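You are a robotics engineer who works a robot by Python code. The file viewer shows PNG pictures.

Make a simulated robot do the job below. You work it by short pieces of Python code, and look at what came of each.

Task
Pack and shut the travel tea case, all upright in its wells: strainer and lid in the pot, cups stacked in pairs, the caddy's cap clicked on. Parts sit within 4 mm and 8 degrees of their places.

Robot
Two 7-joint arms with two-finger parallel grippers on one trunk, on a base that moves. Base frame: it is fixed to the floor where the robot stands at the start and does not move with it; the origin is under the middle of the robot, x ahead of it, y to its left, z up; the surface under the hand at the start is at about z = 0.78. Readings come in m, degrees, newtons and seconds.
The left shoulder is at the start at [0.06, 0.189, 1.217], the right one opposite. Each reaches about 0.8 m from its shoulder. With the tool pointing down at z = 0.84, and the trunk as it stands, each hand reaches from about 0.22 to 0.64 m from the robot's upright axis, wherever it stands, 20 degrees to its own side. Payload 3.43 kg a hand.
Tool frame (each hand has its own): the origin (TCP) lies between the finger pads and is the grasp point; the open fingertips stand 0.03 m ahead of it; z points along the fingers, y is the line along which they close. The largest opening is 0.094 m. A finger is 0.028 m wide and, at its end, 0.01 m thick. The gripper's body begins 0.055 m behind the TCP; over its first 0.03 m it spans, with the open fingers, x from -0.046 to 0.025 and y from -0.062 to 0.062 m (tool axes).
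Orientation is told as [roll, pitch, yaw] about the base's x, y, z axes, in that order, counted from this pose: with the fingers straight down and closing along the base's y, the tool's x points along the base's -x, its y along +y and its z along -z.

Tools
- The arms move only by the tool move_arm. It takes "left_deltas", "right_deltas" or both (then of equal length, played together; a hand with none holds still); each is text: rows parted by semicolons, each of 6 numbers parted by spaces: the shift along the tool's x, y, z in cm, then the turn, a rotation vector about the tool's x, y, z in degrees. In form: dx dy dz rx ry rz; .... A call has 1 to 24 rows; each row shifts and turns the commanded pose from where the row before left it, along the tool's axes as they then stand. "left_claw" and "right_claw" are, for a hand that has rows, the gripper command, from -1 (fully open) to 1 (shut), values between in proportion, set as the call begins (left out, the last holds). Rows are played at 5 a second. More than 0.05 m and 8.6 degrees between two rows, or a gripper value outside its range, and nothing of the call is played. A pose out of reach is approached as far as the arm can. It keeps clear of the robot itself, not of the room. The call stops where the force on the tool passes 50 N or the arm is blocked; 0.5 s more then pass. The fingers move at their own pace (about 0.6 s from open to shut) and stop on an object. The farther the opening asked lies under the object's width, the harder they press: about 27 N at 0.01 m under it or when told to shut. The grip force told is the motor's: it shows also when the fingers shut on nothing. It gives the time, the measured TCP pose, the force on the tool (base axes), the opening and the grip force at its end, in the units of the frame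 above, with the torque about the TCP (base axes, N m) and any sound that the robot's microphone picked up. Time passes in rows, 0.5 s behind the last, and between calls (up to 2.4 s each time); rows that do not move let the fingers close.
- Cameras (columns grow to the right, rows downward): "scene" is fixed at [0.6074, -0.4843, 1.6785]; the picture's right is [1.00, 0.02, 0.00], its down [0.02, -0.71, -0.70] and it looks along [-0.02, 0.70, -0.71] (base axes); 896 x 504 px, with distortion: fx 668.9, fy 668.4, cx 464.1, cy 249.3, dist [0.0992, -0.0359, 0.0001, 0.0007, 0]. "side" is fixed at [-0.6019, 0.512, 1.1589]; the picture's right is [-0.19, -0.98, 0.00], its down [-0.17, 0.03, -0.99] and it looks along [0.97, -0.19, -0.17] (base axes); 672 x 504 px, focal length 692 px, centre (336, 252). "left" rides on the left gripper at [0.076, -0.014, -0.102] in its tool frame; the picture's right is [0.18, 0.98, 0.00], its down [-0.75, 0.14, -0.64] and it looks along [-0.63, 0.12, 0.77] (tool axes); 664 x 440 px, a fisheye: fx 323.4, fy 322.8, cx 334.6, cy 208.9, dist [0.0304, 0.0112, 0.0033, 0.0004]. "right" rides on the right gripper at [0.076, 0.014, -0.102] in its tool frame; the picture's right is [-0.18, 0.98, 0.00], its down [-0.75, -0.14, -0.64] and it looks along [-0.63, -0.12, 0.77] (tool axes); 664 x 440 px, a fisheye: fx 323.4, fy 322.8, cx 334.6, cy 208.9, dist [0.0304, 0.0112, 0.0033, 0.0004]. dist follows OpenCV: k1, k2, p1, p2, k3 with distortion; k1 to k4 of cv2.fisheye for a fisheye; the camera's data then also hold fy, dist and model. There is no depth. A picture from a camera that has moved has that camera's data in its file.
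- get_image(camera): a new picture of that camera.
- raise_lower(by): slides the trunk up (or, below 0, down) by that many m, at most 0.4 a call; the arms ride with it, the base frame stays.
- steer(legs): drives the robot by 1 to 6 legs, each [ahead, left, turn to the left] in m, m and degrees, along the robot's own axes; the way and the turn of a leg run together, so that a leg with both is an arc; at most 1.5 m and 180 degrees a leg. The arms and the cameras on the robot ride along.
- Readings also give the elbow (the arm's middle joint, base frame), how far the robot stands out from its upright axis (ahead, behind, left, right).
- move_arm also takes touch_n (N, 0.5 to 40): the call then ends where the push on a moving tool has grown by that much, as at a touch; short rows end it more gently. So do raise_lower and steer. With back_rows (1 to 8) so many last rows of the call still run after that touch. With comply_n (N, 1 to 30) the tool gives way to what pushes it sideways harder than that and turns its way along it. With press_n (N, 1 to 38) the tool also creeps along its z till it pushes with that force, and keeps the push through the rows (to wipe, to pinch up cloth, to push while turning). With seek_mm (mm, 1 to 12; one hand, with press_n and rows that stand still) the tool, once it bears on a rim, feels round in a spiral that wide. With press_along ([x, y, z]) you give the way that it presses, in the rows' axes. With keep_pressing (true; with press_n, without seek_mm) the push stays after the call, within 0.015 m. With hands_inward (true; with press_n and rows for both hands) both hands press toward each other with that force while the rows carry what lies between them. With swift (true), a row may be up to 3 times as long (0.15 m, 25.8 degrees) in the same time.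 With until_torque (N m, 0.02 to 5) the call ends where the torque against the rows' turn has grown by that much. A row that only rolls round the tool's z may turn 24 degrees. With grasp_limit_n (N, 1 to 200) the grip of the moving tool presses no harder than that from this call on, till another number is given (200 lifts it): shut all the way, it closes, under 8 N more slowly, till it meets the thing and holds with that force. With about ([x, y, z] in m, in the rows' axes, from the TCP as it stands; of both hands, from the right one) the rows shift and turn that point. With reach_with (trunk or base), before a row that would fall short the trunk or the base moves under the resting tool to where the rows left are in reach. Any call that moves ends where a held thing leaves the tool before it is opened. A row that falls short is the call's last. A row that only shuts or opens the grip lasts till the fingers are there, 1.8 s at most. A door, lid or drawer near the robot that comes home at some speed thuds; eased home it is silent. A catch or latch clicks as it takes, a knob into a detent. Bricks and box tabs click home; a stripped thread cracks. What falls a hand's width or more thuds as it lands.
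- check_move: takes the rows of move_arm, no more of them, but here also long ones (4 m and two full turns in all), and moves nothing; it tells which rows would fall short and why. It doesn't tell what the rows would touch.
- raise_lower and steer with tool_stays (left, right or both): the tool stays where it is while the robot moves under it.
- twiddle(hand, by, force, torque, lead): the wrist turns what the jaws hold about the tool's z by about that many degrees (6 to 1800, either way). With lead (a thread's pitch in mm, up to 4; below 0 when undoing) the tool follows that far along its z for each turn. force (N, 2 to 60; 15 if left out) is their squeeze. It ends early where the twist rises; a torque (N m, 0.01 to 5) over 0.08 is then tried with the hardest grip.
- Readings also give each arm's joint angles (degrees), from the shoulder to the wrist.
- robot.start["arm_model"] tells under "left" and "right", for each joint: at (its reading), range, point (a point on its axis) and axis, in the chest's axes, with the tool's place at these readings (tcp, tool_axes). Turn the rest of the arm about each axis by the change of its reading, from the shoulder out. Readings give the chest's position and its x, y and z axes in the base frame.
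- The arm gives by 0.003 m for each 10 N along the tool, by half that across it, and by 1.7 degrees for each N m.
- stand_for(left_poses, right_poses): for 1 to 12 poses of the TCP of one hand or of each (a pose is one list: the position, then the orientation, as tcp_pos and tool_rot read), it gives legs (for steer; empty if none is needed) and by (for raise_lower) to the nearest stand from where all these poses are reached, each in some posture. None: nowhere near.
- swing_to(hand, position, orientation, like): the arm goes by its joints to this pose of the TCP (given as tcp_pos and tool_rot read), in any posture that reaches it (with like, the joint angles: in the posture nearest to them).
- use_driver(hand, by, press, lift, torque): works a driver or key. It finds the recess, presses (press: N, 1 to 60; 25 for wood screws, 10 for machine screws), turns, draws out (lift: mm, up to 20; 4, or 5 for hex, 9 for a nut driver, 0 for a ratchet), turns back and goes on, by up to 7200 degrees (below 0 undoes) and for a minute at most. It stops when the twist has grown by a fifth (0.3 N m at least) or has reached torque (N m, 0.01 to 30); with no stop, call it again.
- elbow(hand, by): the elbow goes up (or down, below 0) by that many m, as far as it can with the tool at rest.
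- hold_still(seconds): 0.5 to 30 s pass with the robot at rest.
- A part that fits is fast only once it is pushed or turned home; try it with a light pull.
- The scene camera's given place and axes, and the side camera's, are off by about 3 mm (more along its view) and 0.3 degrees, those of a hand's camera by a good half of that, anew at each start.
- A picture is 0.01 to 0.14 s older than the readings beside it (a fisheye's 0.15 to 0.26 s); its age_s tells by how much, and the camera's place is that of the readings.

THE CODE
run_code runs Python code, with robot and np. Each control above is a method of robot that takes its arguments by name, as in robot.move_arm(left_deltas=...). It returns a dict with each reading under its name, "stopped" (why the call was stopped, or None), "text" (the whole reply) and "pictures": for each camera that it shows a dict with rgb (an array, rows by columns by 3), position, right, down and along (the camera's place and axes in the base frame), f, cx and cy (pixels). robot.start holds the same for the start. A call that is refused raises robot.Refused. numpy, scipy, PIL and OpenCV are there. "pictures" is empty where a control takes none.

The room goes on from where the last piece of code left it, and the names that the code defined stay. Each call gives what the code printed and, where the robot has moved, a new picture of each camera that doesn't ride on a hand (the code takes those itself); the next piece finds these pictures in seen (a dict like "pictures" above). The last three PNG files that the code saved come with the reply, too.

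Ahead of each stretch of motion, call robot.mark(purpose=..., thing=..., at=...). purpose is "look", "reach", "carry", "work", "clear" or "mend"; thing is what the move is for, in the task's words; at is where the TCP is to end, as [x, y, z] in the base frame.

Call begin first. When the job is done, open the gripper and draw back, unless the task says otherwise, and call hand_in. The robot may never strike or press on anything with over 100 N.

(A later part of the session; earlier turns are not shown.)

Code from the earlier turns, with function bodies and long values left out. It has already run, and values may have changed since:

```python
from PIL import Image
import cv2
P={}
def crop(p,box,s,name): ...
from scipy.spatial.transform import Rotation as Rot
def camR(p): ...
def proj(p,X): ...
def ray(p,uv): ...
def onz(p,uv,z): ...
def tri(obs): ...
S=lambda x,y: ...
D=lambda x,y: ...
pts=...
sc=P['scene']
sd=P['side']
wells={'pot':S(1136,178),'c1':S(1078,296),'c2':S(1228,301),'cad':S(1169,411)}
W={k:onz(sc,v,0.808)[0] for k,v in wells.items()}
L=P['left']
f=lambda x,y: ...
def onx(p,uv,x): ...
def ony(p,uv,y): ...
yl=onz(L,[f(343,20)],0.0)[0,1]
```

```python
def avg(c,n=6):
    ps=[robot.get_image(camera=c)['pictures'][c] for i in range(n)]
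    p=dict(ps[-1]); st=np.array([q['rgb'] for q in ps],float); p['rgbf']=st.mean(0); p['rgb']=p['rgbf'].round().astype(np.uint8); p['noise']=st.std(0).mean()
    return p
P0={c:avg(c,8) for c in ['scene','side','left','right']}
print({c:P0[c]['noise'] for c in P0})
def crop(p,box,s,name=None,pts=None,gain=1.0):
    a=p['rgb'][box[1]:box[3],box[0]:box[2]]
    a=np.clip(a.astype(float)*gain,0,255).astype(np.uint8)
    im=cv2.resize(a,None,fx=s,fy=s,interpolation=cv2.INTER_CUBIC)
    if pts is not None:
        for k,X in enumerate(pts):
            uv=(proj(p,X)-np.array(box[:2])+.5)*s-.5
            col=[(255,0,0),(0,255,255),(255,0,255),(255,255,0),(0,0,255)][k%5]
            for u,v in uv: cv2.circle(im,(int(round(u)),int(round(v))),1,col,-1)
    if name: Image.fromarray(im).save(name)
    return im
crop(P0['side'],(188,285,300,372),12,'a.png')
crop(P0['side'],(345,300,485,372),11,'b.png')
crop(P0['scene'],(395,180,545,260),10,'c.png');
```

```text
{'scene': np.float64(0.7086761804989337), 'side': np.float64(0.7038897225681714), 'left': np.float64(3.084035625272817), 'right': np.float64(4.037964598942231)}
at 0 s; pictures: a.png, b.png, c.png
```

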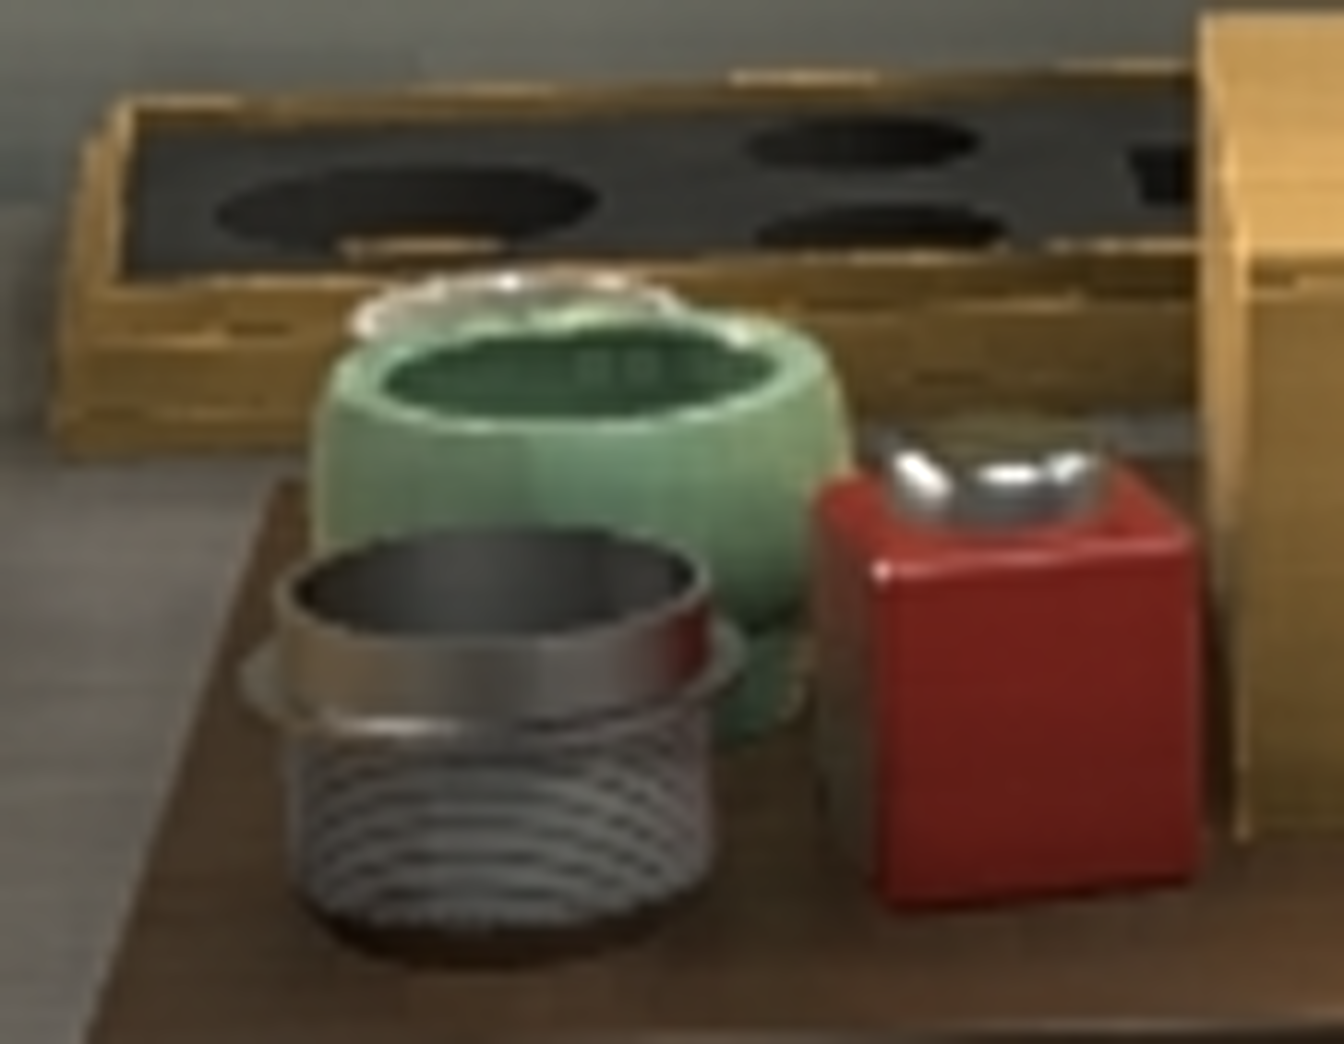

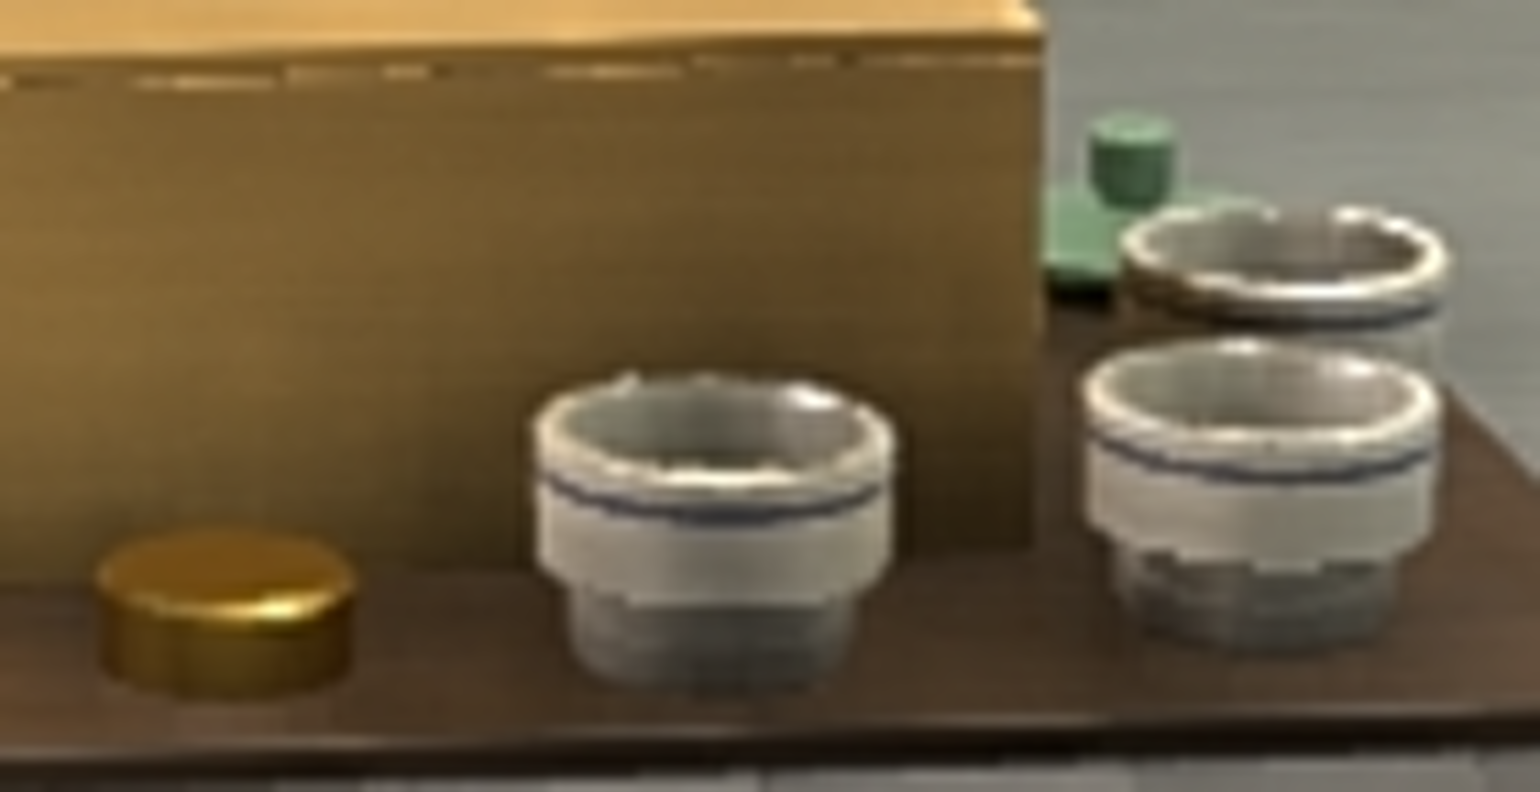

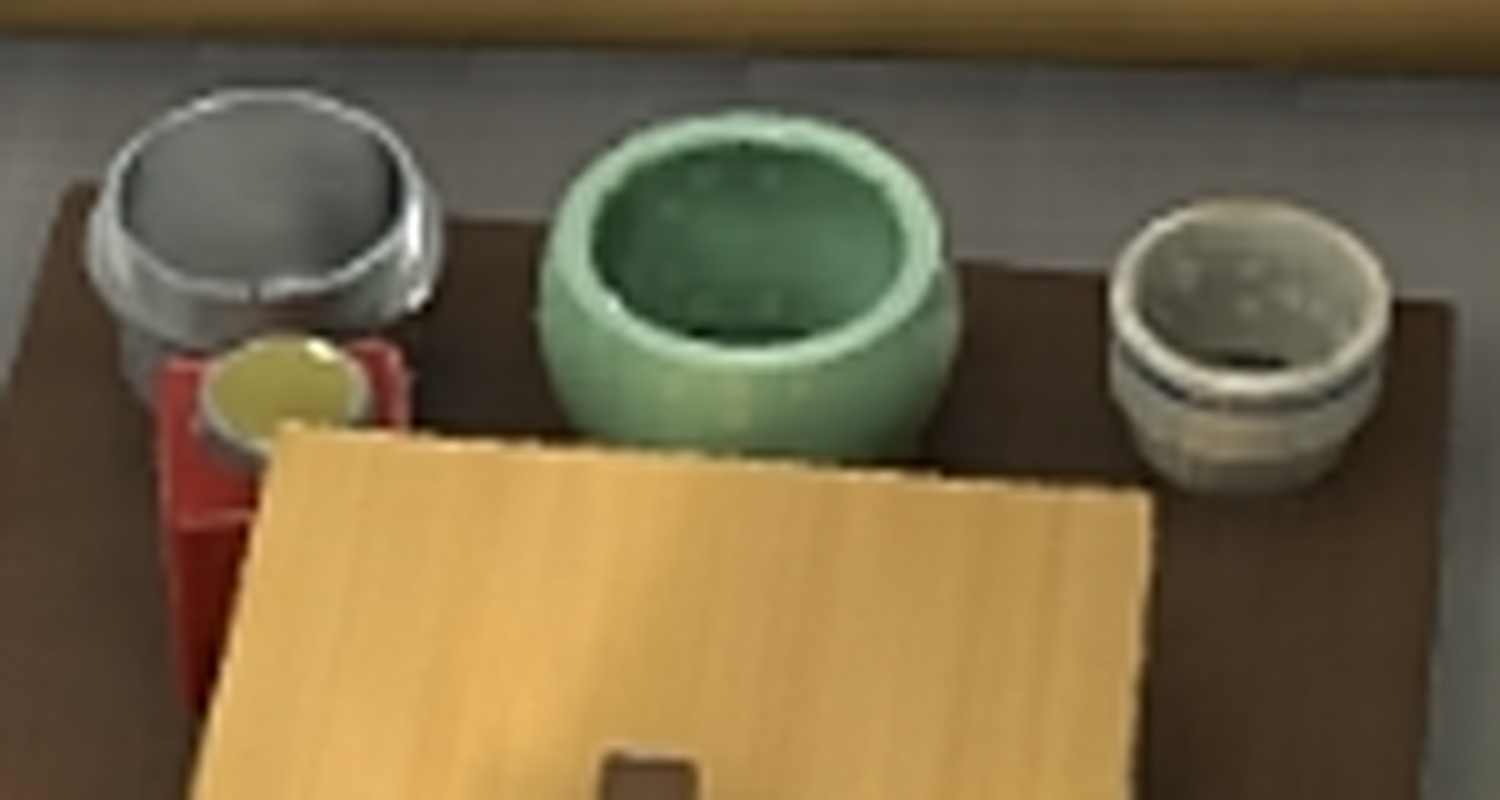

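```python
R0=np.diag([-1.,1,-1])
def RR(rpy): return Rot.from_euler('xyz',rpy,degrees=True).as_matrix()@R0
def RPY(R): return Rot.from_matrix(R@R0).as_euler('xyz',degrees=True)
ST=dict(robot.start)
def pose(h='left'): return np.array(ST[h+'_tcp_pos'],float),RR(ST[h+'_tool_rot'])
def rows_of(p,R,targets):
    rows=[]
    for q,Q in targets:
        d=R.T@(np.asarray(q)-p)*100; r=Rot.from_matrix(R.T@Q).as_rotvec(degrees=True)
        rows.append(' '.join('%.4f'%v for v in [*d,*r])); p,R=np.asarray(q,float),Q
    return '; '.join(rows)
def virt(stand,q,Q,dz=0):
    Z=Rot.from_euler('z',-stand[2],degrees=True).as_matrix()
    return Z@(np.array(q)-[stand[0],stand[1],dz])+[0.0003,0.0021,0],Z@Q
stand=(0.15,0.46,-90)
tests={'potW':([.851,.470,.85],[0,0,0]),'potW_hi':([.851,.470,.93],[0,0,0]),'c2':([.883,.3875,.84],[0,0,0]),'c2t':([.883,.3875,.84],[0,-6,0]),'cadW':([.847,.3186,.87],[0,0,0]),
'cov':([.85,.405,1.0],[0,0,90]),'strainer':([.503,.475,.858],[0,0,0]),'strainer_hi':([.503,.475,.93],[0,0,0]),'caddy':([.511,.407,.85],[0,0,90]),'caddy_hi':([.511,.407,.96],[0,0,90]),'caddy-':([.511,.407,.85],[0,0,-90]),
'cap':([.4646,.255,.823],[0,0,0]),'cap_hi':([.4646,.255,.93],[0,0,0]),'cupA':([.4526,.183,.84],[0,0,0]),'lid':([.637,.05,.835],[0,0,0])}
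for k,(q,r) in tests.items():
    t=[virt(stand,[0.62,0.35,1.0],RR([0,0,0])),virt(stand,[0.62,0.35,0.9],RR(r)),virt(stand,q,RR(r))]
    print(k,robot.check_move(left_deltas=rows_of(*pose(),t))['text'])
print(tri([(sc,[587,42]),(sd,[41,232])]), onz(sc,[[587,42],[272,33]],0.99))
```

```text
potW every row is in reach
potW_hi every row is in reach
c2 every row is in reach
c2t every row is in reach
cadW every row is in reach
cov every row is in reach
strainer every row is in reach
strainer_hi every row is in reach
caddy every row is in reach
caddy_hi every row is in reach
caddy- every row is in reach
cap every row is in reach
cap_hi every row is in reach
cupA every row is in reach
lid every row is in reach
(array([0.8334, 0.8255, 0.9686]), [array([-0. ,  0.4]), array([-0.2, -0.3])]) [[0.8268 0.7876 0.99  ]
 [0.1799 0.8057 0.99  ]]
at 0 s; pictures: scene, side
```

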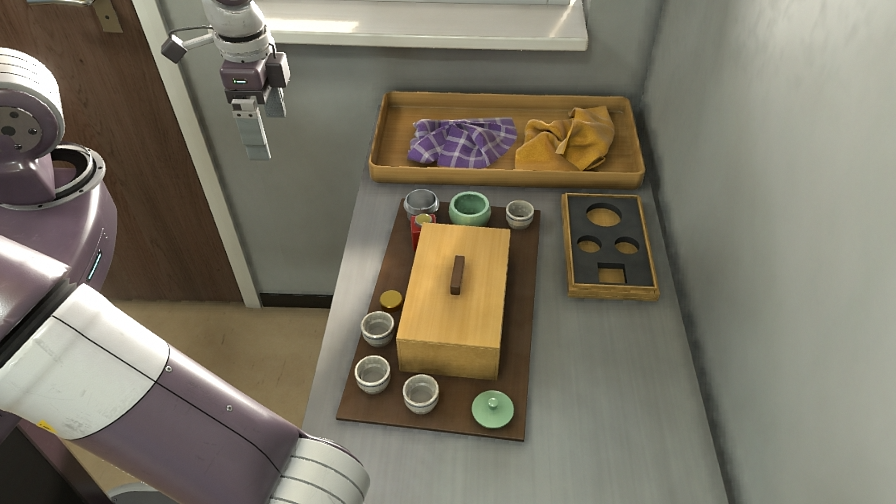

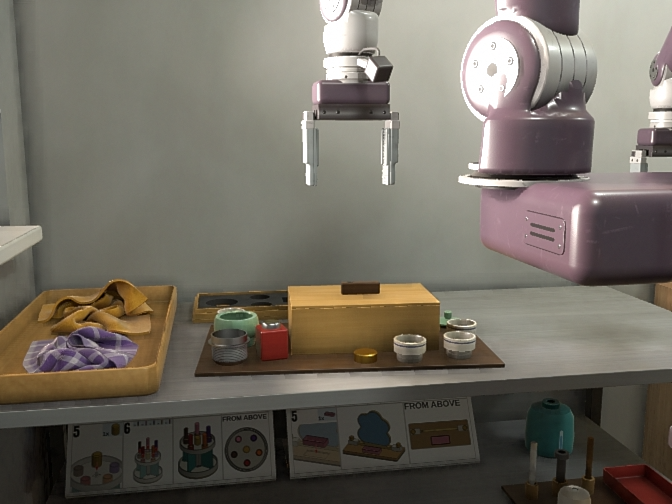

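```python
for x in (0.886,0.89,0.895,0.90):
    t=[virt(stand,[0.62,0.35,1.0],RR([0,0,0])),virt(stand,[x,0.3875,0.85],RR([0,0,0]))]
    print(x,robot.check_move(left_deltas=rows_of(*pose(),t))['text'])
for q,r in [([.503,.475,.96],0),([.503,.475,1.0],0),([.511,.407,.93],0),([.511,.407,.96],0),([.511,.407,1.0],90),([.511,.407,1.0],-80),([.4646,.255,1.0],0),([.55,.46,1.0],0)]:
    t=[virt(stand,[0.62,0.35,1.0],RR([0,0,0])),virt(stand,[0.62,0.35,1.0],RR([0,0,r])),virt(stand,q,RR([0,0,r]))]
    print(q,r,robot.check_move(left_deltas=rows_of(*pose(),t))['text'])
print(robot.stand_for(left_poses=[[*tests[k][0],*tests[k][1]] for k in ['strainer','caddy','cap','cupA','lid']]+[[.851,.47,.85,0,-10,0],[.883,.3875,.85,0,-15,0]])['text'])
print(tri([(sc,[115,215]),(sd,[482,190])]))
print(ony(sd,[[482,245],[482,190],[590,284]],0.26))
```

```text
0.886 every row is in reach
0.89 every row is in reach
0.895 every row is in reach
0.9 every row is in reach
[0.503, 0.475, 0.96] 0 every row is in reach
[0.503, 0.475, 1.0] 0 every row is in reach
[0.511, 0.407, 0.93] 0 every row is in reach
[0.511, 0.407, 0.96] 0 every row is in reach
[0.511, 0.407, 1.0] 90 every row is in reach
[0.511, 0.407, 1.0] -80 every row is in reach
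[0.4646, 0.255, 1.0] 0 every row is in reach
[0.55, 0.46, 1.0] 0 every row is in reach
legs: [[0.15, 0.45, 0.0], [0.0, 0.0, -90.0]]
by: -0.1
(array([0.1437, 0.178 , 1.0834]), [array([  7.8, -14.6]), array([15.7, 10.1])])
[[-0.0088  0.26    1.0577]
 [-0.0043  0.26    1.108 ]
 [-0.1911  0.26    1.0601]]
at 0 s; pictures: scene, side
```

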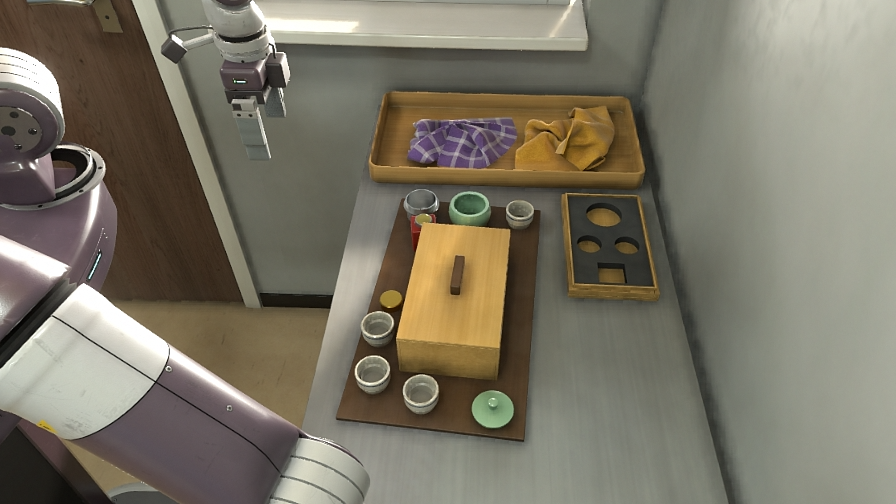

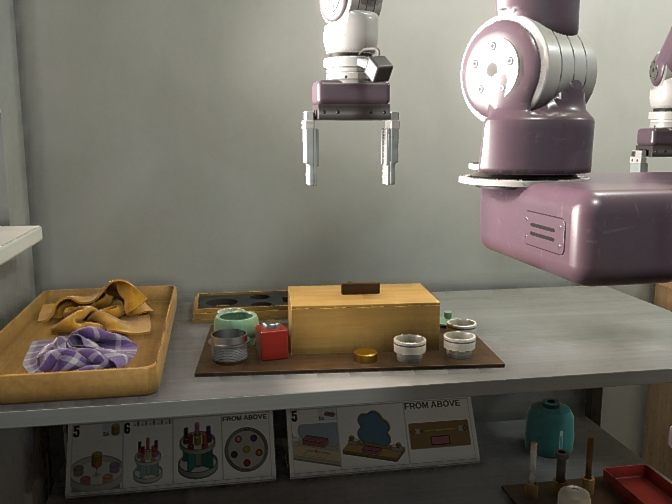

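```python
def upd(r,show=True):
    for k,v in r.items():
        if k not in('pictures',): ST[k]=v
    if show:
        extra=[l for l in r['text'].split('\n') if not l.startswith(('right_','chest axes','stands out','left_elbow','trunk travel'))]
        print(' | '.join(extra))
    return r
robot.mark(purpose='reach',thing='pot',at=[0.46,0.155,1.12])
r=upd(robot.steer(legs=[[-0.2475,0.4725,-90]]))
print(r['text']); print(r['pictures'].keys())
```

```text
time: 4.3 | left_tcp_pos: [0.4669, 0.1638, 1.1185] | left_tool_rot: [0.0, 0.1, -89.3] | left_wrist_force: [-0.3, 0.3, -0.3] | left_wrist_torque: [0.0, -0.02, 0.01] | left_finger_gap: 0.094 | left_gripper_force: 0.0 | left_joint angles: [27.6, -1.2, 19.8, 122.8, 0.0, 38.7, -27.6] | robot x, y, heading: [0.1477, 0.4687, -89.2] | chest position: [0.146, 0.4625, 1.2163] | cut short: leg 1
time: 4.3
left_tcp_pos: [0.4669, 0.1638, 1.1185]
left_tool_rot: [0.0, 0.1, -89.3]
left_wrist_force: [-0.3, 0.3, -0.3]
left_wrist_torque: [0.0, -0.02, 0.01]
left_finger_gap: 0.094
left_gripper_force: 0.0
left_joint angles: [27.6, -1.2, 19.8, 122.8, 0.0, 38.7, -27.6]
left_elbow: [0.3737, 0.3357, 1.5143]
right_tcp_pos: [-0.1489, -0.0453, 1.0604]
right_tool_rot: [0.0, 0.1, -89.3]
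right_wrist_force: [0.1, -0.9, 0.1]
right_wrist_torque: [-0.02, 0.0, 0.0]
right_finger_gap: 0.0939
right_gripper_force: 0.0
right_joint angles: [14.3, 42.6, -0.2, 91.0, 0.0, 46.6, -14.3]
right_elbow: [-0.0998, 0.1696, 1.4279]
trunk travel left (down, up): [-0.789, 0.201]
robot x, y, heading: [0.1477, 0.4687, -89.2]
stands out: [0.557, 0.264, 0.378, 0.365]
chest position: [0.146, 0.4625, 1.2163]
chest axes: [[0.0127, -0.9999, -0.0015], [0.9999, 0.0127, 0.0005], [-0.0005, -0.0015, 1.0]]
cut short: leg 1
dict_keys([])
at 4 s; pictures: scene, side
```

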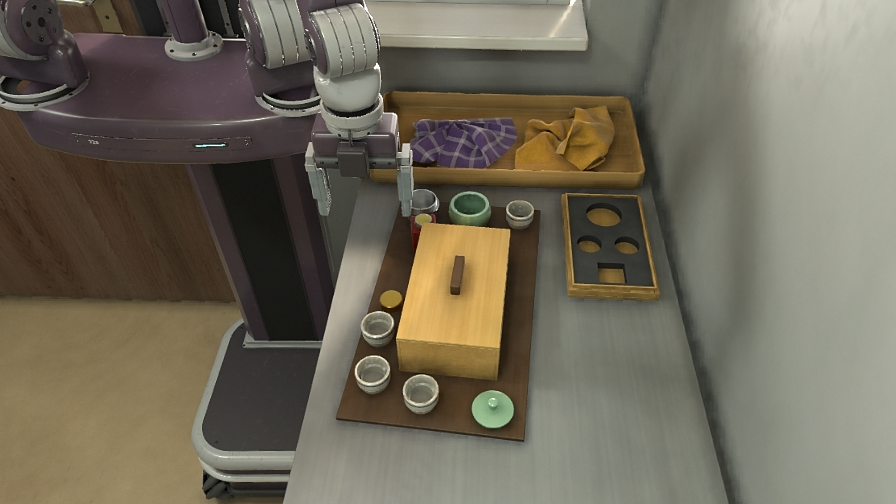

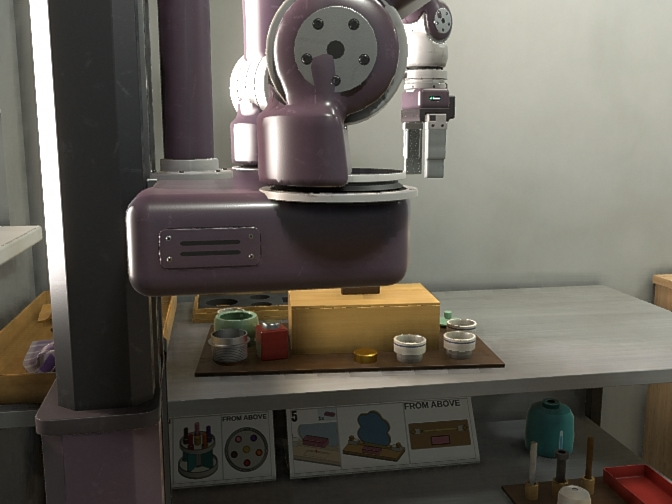

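```python
print(r['stopped'])
from scipy.spatial.transform import Slerp
HP=[]   # hand pictures with tool pose
def snap(tag,n=6):
    p=avg('left',n); p['tcp'],p['R']=pose(); p['tag']=tag; p['gap']=ST['left_finger_gap']; HP.append(p); return p
def path(wps,vmax=0.035,wmax=7.5,rad=0.03,start=None,acc=0.014,vend=None):
    """smooth rows through waypoints [(pos,R or None)], corners rounded, eased at both ends"""
    p0,Q0=start if start is not None else pose()
    Ps=[p0]+[np.array(w[0],float) for w in wps]; Qs=[Q0]
    for w in wps: Qs.append(Qs[-1] if w[1] is None else w[1])
    ang=[Rot.from_matrix(Qs[i].T@Qs[i+1]).magnitude()*180/np.pi for i in range(len(wps))]
    ln=[max(np.linalg.norm(Ps[i+1]-Ps[i]),ang[i]/wmax*vmax,1e-6) for i in range(len(wps))]
    s=np.r_[0,np.cumsum(ln)]; Ps=np.array(Ps); sl=Slerp(s,Rot.from_matrix(np.array(Qs)))
    lin=lambda t:np.array([np.interp(t,s,Ps[:,k]) for k in range(3)])
    def at(t):
        for i in range(1,len(s)-1):
            r=min(rad,0.45*ln[i-1],0.45*ln[i])
            if abs(t-s[i])<r:
                u=(t-s[i]+r)/(2*r); return (1-u)**2*lin(s[i]-r)+2*u*(1-u)*Ps[i]+u*u*lin(s[i]+r)
        return lin(t)
    n=1
    while True:
        v=np.minimum(vmax,np.minimum(acc*(np.arange(n)+.7),acc*(np.arange(n)[::-1]+.5)))
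        if v.sum()>=s[-1]: break
        n+=1
    ts=np.minimum(np.cumsum(v)*s[-1]/v.sum(),s[-1])
    return [(at(t),sl(t).as_matrix()) for t in ts]
def claw(gap): return float(np.clip(1-2*gap/0.094,-1,1))
def go(wps,gap=None,vmax=0.035,wmax=7.5,rad=0.03,acc=0.014,show=True,**kw):
    t=path(wps,vmax,wmax,rad,acc=acc)
    assert len(t)<=24,len(t)
    if gap is not None: kw['left_claw']=claw(gap)
    r=robot.move_arm(left_deltas=rows_of(*pose(),t),**kw)
    upd(r,show)
    if r['stopped']: print('STOPPED',r['stopped'])
    return r
snap('s0')
robot.mark(purpose='reach',thing='pot',at=[0.56,0.44,1.02])
upd(robot.raise_lower(by=0.04))
snap('s1')
P1={c:avg(c) for c in ['scene','side']}; P1['tool']=pose()
go([([0.585,0.33,1.10],RR([0,0,-45])),([0.56,0.44,1.02],RR([0,0,0]))],rad=0.08)
p=snap('s2')
crop(p,(0,0,664,300),2.4,'a.png'); crop(HP[0],(0,0,664,300),2.4,'b.png');
```

```text
None
time: 5.4 | left_tcp_pos: [0.4662, 0.1635, 1.158] | left_tool_rot: [0.0, 0.2, -89.3] | left_wrist_force: [0.6, 0.2, -0.6] | left_wrist_torque: [0.0, -0.02, 0.01] | left_finger_gap: 0.094 | left_gripper_force: 0.1 | left_joint angles: [27.6, -1.3, 20.4, 122.6, 0.0, 38.4, -27.5] | robot x, y, heading: [0.1475, 0.4686, -89.2] | chest position: [0.147, 0.4641, 1.2576]
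time: 8.9 | left_tcp_pos: [0.5607, 0.44, 1.0216] | left_tool_rot: [-0.2, 0.1, 0.0] | left_wrist_force: [-0.4, -0.1, 0.2] | left_wrist_torque: [-0.01, 0.01, 0.02] | left_finger_gap: 0.094 | left_gripper_force: 0.0 | left_joint angles: [97.8, 10.1, 38.4, 126.5, 1.9, 5.2, -10.4] | left joints allow a turn about the tool's z of: [160.0, -340.0] | robot x, y, heading: [0.1475, 0.4686, -89.2] | chest position: [0.1464, 0.4637, 1.2573]
at 9 s; pictures: scene, side, a.png, b.png
```

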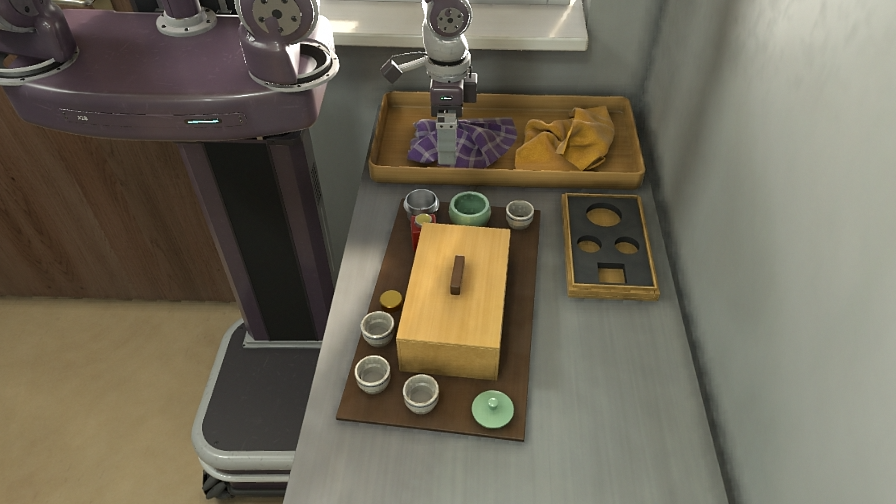

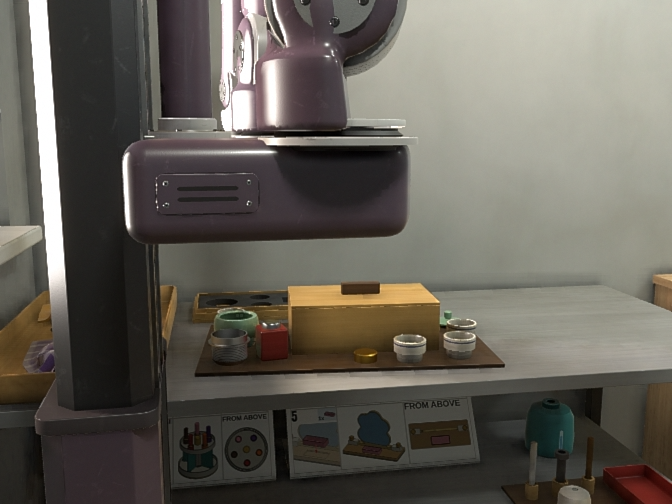

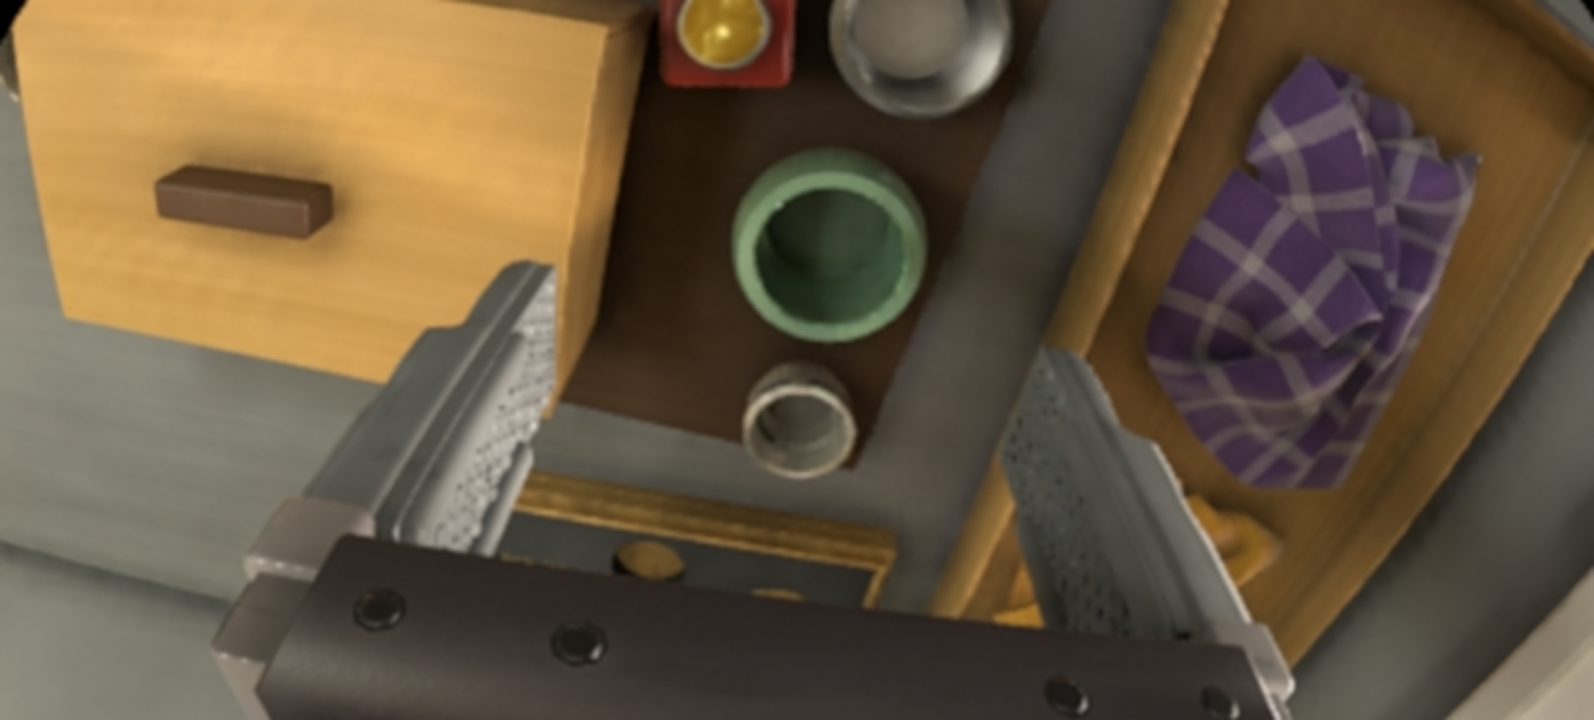

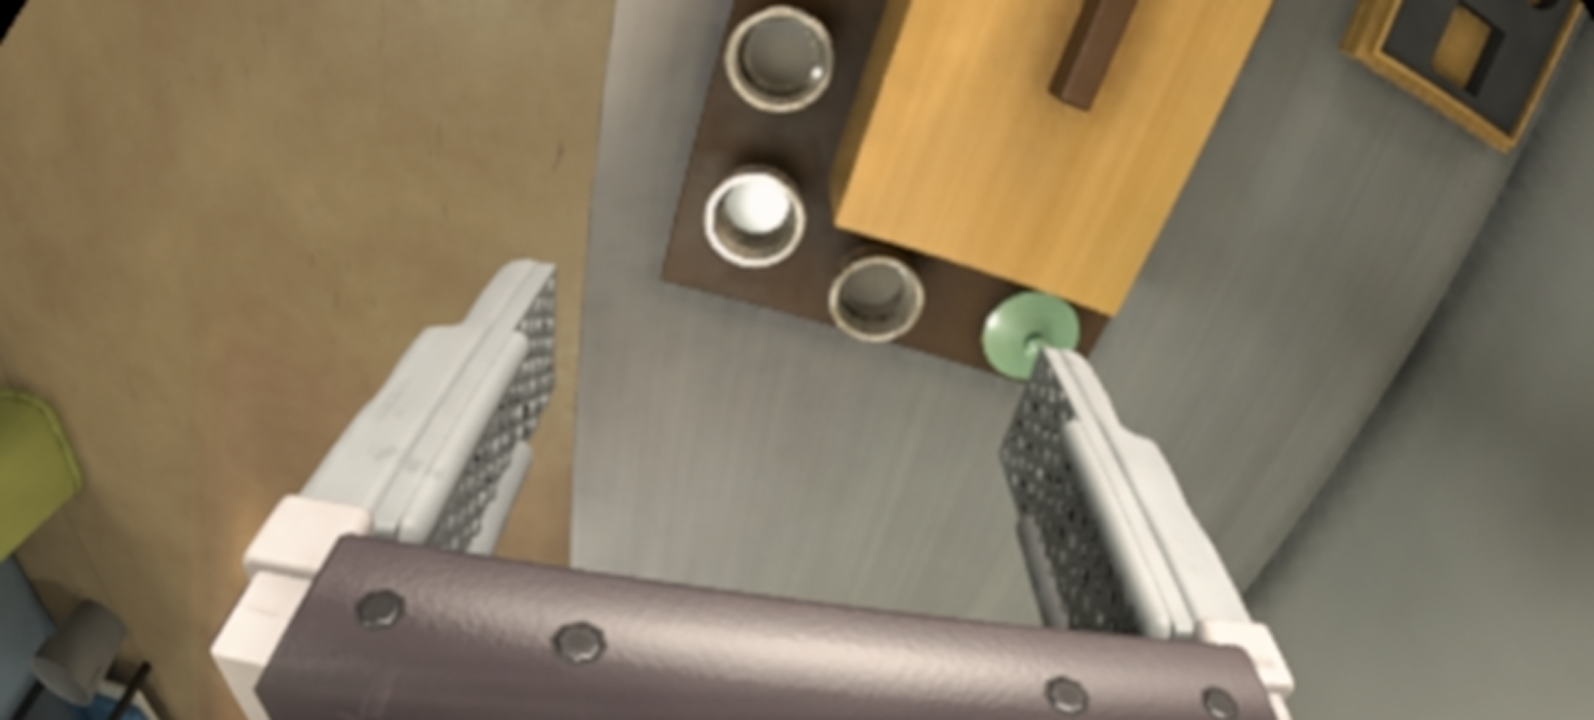

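```python
from scipy.ndimage import map_coordinates, gaussian_filter1d
P0['left']['tcp']=np.array(robot.start['left_tcp_pos']); P0['left']['R']=RR(robot.start['left_tool_rot']); P0['left']['tag']='st'; P0['left']['gap']=0.094
for p in [P0['left']]+HP:
    print(p['tag'],p['R'].T@(p['position']-p['tcp']), (camR(p)@p['R']).round(4).tolist())
crop(P0['scene'],(552,185,668,305),10,'a.png')
crop(P0['scene'],(330,280,530,445),7,'b.png')
crop(HP[2],(215,0,460,260),5,'c.png');
```

```text
st [ 0.0756 -0.0157 -0.1014] [[0.1835, 0.983, -0.0014], [-0.7535, 0.1398, -0.6424], [-0.6313, 0.119, 0.7664]]
s0 [ 0.0752 -0.0142 -0.104 ] [[0.185, 0.9827, -0.0024], [-0.7531, 0.1402, -0.6427], [-0.6313, 0.1207, 0.7661]]
s1 [ 0.0752 -0.0136 -0.1014] [[0.1847, 0.9828, -0.0], [-0.7532, 0.1415, -0.6424], [-0.6314, 0.1186, 0.7663]]
s2 [ 0.0744 -0.0143 -0.1024] [[0.1843, 0.9829, -0.0001], [-0.7551, 0.1415, -0.6401], [-0.6291, 0.1181, 0.7683]]
at 9 s; pictures: a.png, b.png, c.png
```

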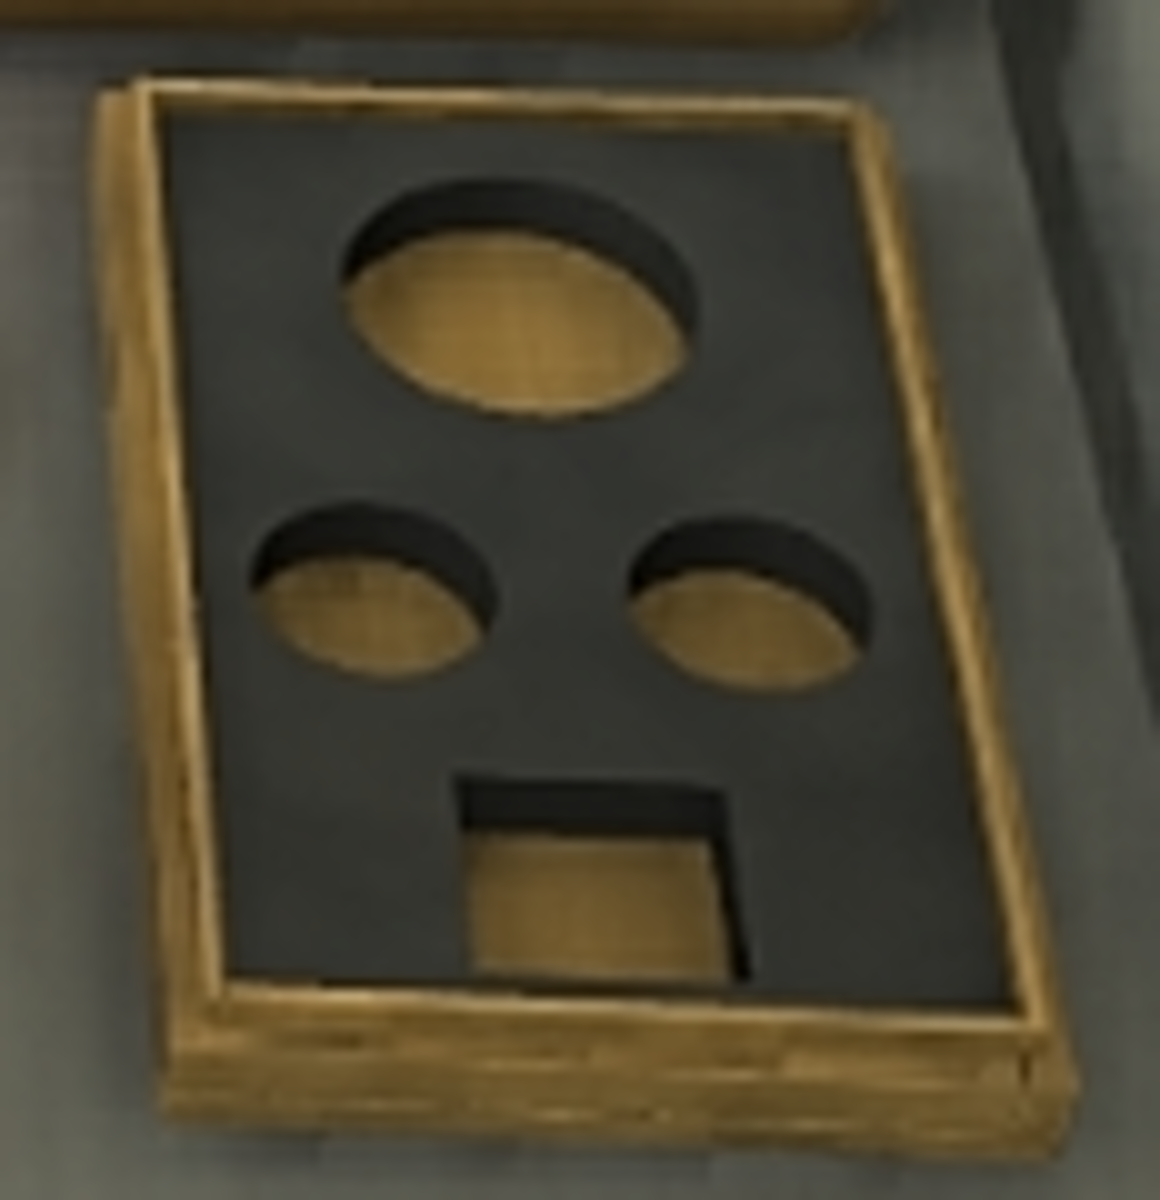

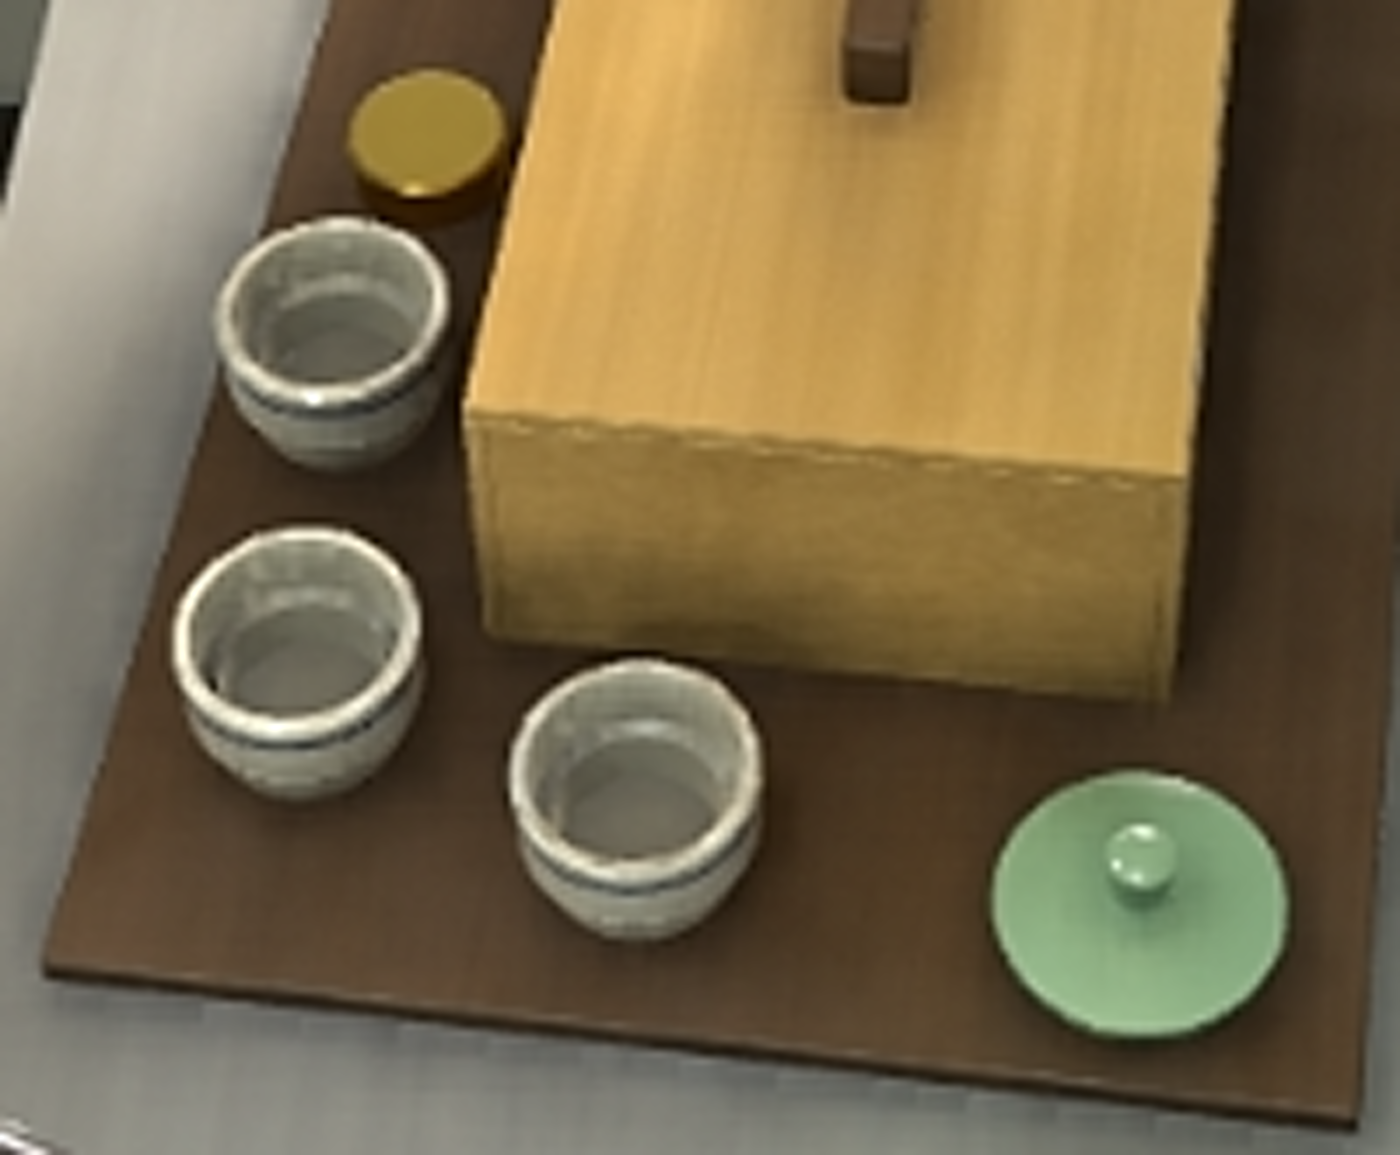

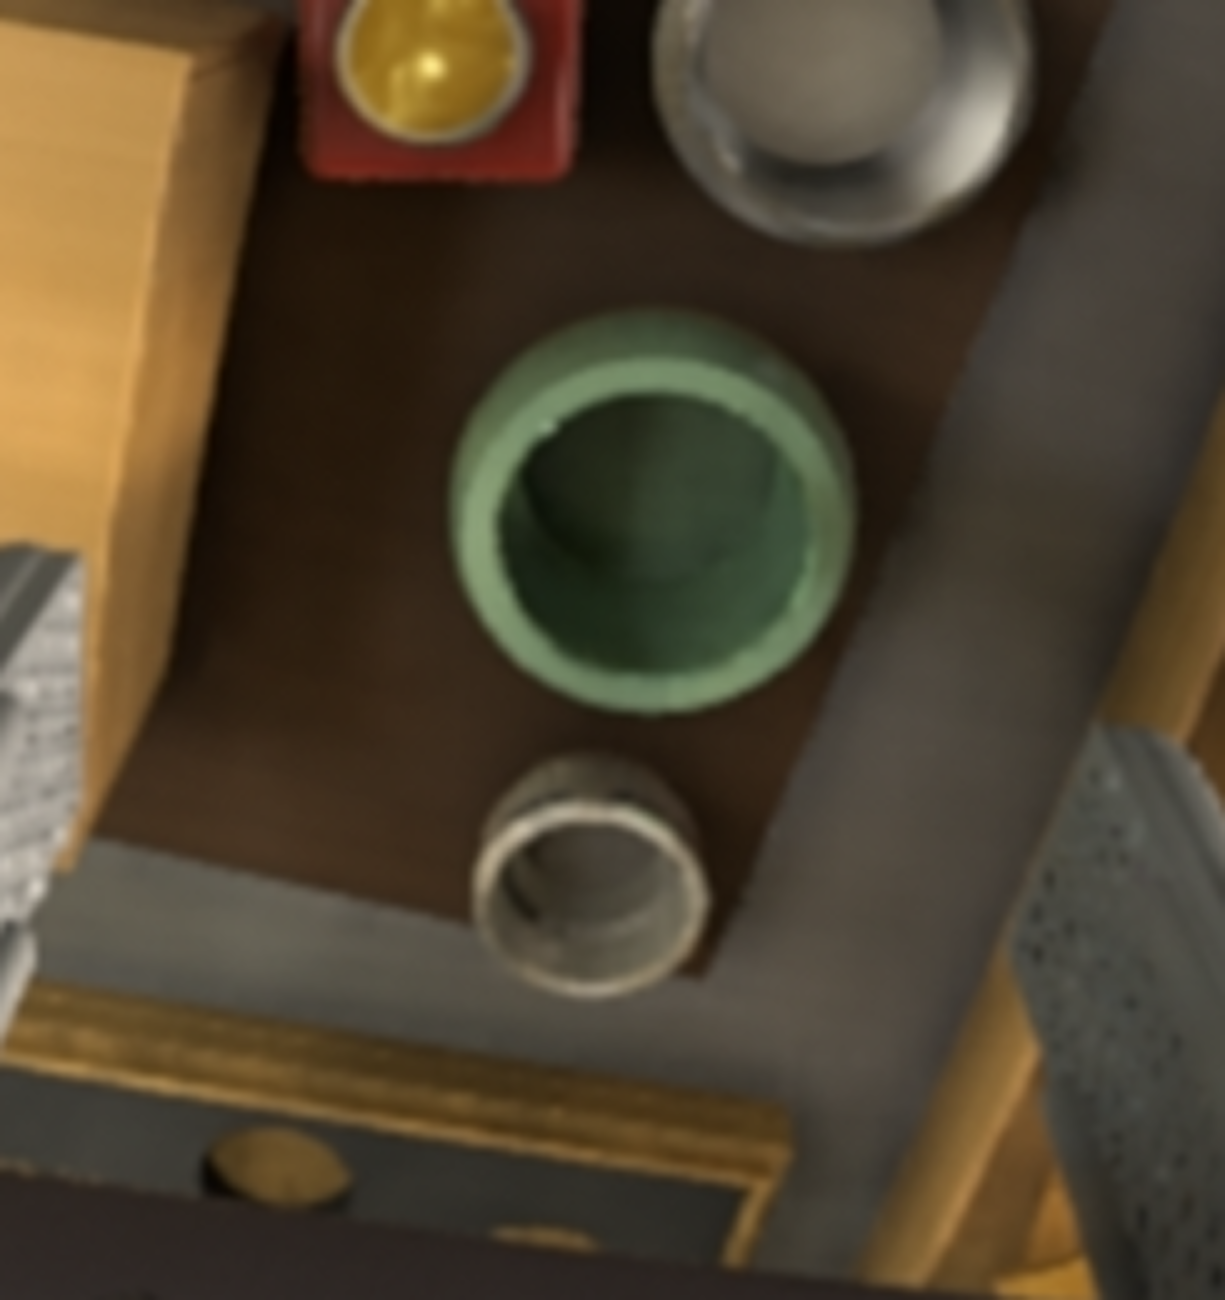

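```python
for i in range(3):
    g=robot.get_image(camera='left'); print([k for k in g], g['text'][:300]); q=g['pictures']['left']; print(q['position'],q['right'],q['down'])
for p in [P0['left']]+HP: print(p['tag'],p['position'],p['right'],p['down'],p['tcp'])
print(robot.start['pictures'].keys())
```

```text
['stopped', 'text', 'taken', 'pictures'] taken
[0.4865 0.4261 1.1242] [-0.1843  0.9829 -0.003 ] [0.7562 0.1438 0.6383]
['stopped', 'text', 'taken', 'pictures'] taken
[0.4865 0.4261 1.1242] [-0.1843  0.9829 -0.003 ] [0.7562 0.1438 0.6383]
['stopped', 'text', 'taken', 'pictures'] taken
[0.4865 0.4261 1.1242] [-0.1843  0.9829 -0.003 ] [0.7562 0.1438 0.6383]
st [0.2296 0.3021 1.2212] [-0.1835  0.983   0.    ] [0.7546 0.1409 0.6408] [0.305  0.3176 1.1196]
s0 [0.4518 0.2386 1.2226] [0.9804 0.197  0.0028] [ 0.1494 -0.7525  0.6414] [0.4669 0.1638 1.1185]
s1 [0.4517 0.2382 1.2597] [0.9804 0.1966 0.0007] [ 0.1508 -0.7536  0.6398] [0.4662 0.1635 1.158 ]
s2 [0.4865 0.4261 1.1242] [-0.1843  0.9829 -0.003 ] [0.7562 0.1438 0.6383] [0.5607 0.44   1.0216]
dict_keys(['scene', 'right', 'left', 'side'])
at 9 s; pictures: none, as the robot has not moved
```

```python
MT=np.array([0.0756,-0.0142,-0.1022]); MR=camR({'right':[0.1843,0.9829,0],'down':[-0.7538,0.1413,-0.6418],'along':[-0.6308,0.1183,0.7669]})
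def fuse(p):
    Rc=camR(p).T@MR; tc=np.array(p['position'])-Rc@MT
    R=Rot.from_matrix(np.array([Rc,p['R']])).mean().as_matrix()
    p['T']=((tc+p['tcp'])/2,R)
V={};PR={}
def var(n,v,s): V[n]=float(v); PR[n]=(float(v),s)
def var6(n,st,sr):
    for i in range(6): var(n+str(i),0,st if i<3 else np.radians(sr))
g6=lambda V,n:(np.array([V[n+'0'],V[n+'1'],V[n+'2']]),cv2.Rodrigues(np.array([V[n+'3'],V[n+'4'],V[n+'5']]))[0])
var6('scene_',.003,.3);var6('side_',.003,.3);var6('m_',.0017,.17)
VW={}
def addview(name,p,kind):
    p['kind']=kind; p['name']=name; VW[name]=p
    if kind=='left':
        if 'T' not in p: fuse(p)
        var6('h'+name+'_',.0006,.08)
    else: p['R_']=camR(p)
def toolpose(V,p):
    dt,dR=g6(V,'h'+p['name']+'_'); return p['T'][0]+dt,dR@p['T'][1]
def cam(V,p):
    q={k:p[k] for k in ('f','cx','cy','fy','dist','model','rgb') if k in p}
    if p['kind']=='left':
        t,R=toolpose(V,p); mt,mR=g6(V,'m_'); q['position']=t+R@(MT+mt); M=(R@mR@MR.T).T
    else:
        dt,dR=g6(V,p['kind']+'_'); q['position']=p['position']+dt; M=p['R_']@dR.T
    q['M']=M; return q
_camR=camR
def camR(p):
    if 'M' in p: return p['M']
    M=np.array([p['right'],p['down'],p['along']],float); u,s,vt=np.linalg.svd(M); return u@vt
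def ev(V,e): return e(V) if callable(e) else (V[e] if isinstance(e,str) else e)
def circ(x,y,z,r): return lambda V,t:np.c_[ev(V,x)+ev(V,r)*np.cos(t),ev(V,y)+ev(V,r)*np.sin(t),ev(V,z)+0*t]
def loc(V,o,u,v):
    c,s=np.cos(V[o+'a']),np.sin(V[o+'a']); return V[o+'x']+c*u-s*v,V[o+'y']+s*u+c*v
def rect(o,w,l,z,u0=0,v0=0):
    # t in [0,4): sides +x,+y,-x,-y
    def f(V,t):
        k=np.floor(t).astype(int)%4; a=2*(t-np.floor(t))-1
        u=np.choose(k,[1+0*a,-a,-1+0*a,a])*ev(V,w)+ev(V,u0); v=np.choose(k,[a,1+0*a,-a,-1+0*a])*ev(V,l)+ev(V,v0)
        x,y=loc(V,o,u,v); return np.c_[x,y,ev(V,z)+0*t]
    return f
def sides(ks,n=20,m=.08): return np.concatenate([k+np.linspace(m,1-m,n) for k in ks])
for n,v in dict(cvx=.5796,cvy=.238,cvw=.077,cvl=.1265,cvz=.875,mtx=.577,mty=.269,mtw=.147,mtl=.249,mtz=.790,Ax=.4526,Ay=.1827,Bx=.4553,By=.0952,Cx=.5304,Cy=.063,Dx=.6902,Dy=.4638,cupz=.825,cupr=.0265,
  potx=.595,poty=.4595,potz=.844,potri=.0295,potro=.0365,lidx=.6372,lidy=.0501,lidz=.800,lidr=.0325,capx=.4646,capy=.2551,capz=.804,capr=.019,
  bx=.850,by=.4065,fz=.807,flz=.792,wpx=.851,wpy=.470,wpr=.034,w1x=.8151,w1y=.390,w2x=.8826,w2y=.388,wcr=.0225,sqv=-.088,squ=0,sqw=.024,sql=.024,biw=.0685,bil=.118,btz=.810).items(): var(n,v,.02)
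for n,v in dict(cva=-5.1,mta=-5.8,ba=-2.0).items(): var(n,np.radians(v),.1)
CV={'cover':rect('cv','cvw','cvl','cvz'),'mat':rect('mt','mtw','mtl','mtz'),'poti':circ('potx','poty','potz','potri'),'poto':circ('potx','poty','potz','potro'),'lid':circ('lidx','lidy','lidz','lidr'),'cap':circ('capx','capy','capz','capr'),
 'wp':circ('wpx','wpy','fz','wpr'),'wpb':circ('wpx','wpy','flz','wpr'),'w1':circ('w1x','w1y','fz','wcr'),'w1b':circ('w1x','w1y','flz','wcr'),'w2':circ('w2x','w2y','fz','wcr'),'w2b':circ('w2x','w2y','flz','wcr'),
 'sq':rect('b','sqw','sql','fz','squ','sqv'),'sqb':rect('b','sqw','sql','flz','squ','sqv'),'bin_top':rect('b','biw','bil','btz'),'bin_foam':rect('b','biw','bil','fz')}
for c in 'ABCD': CV['cup'+c]=circ(c+'x',c+'y','cupz','cupr')
ISR=lambda n:n in('cover','mat','sq','sqb','bin_top','bin_foam') or n.startswith('R')
def over(view,box,s,name=None,names=None,gain=1.0,extra=[]):
    c=cam(V,VW[view]); names=list(CV) if names is None else names
    pts=[CV[n](V,sides(range(4),30,0.01) if ISR(n) else np.linspace(0,2*np.pi,50)) for n in names]+list(extra)
    return crop(c,box,s,name,pts=pts,gain=gain)
addview('sc0',P0['scene'],'scene');addview('sd0',P0['side'],'side');addview('st',P0['left'],'left')
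for p in HP: addview(p['tag'],p,'left')
over('s2',(0,0,460,260),3.4,'a.png');over('s0',(250,0,664,200),3.6,'b.png');over('sc0',(320,170,680,450),4,'c.png');
```

```text
at 9 s; pictures: a.png, b.png, c.png
```

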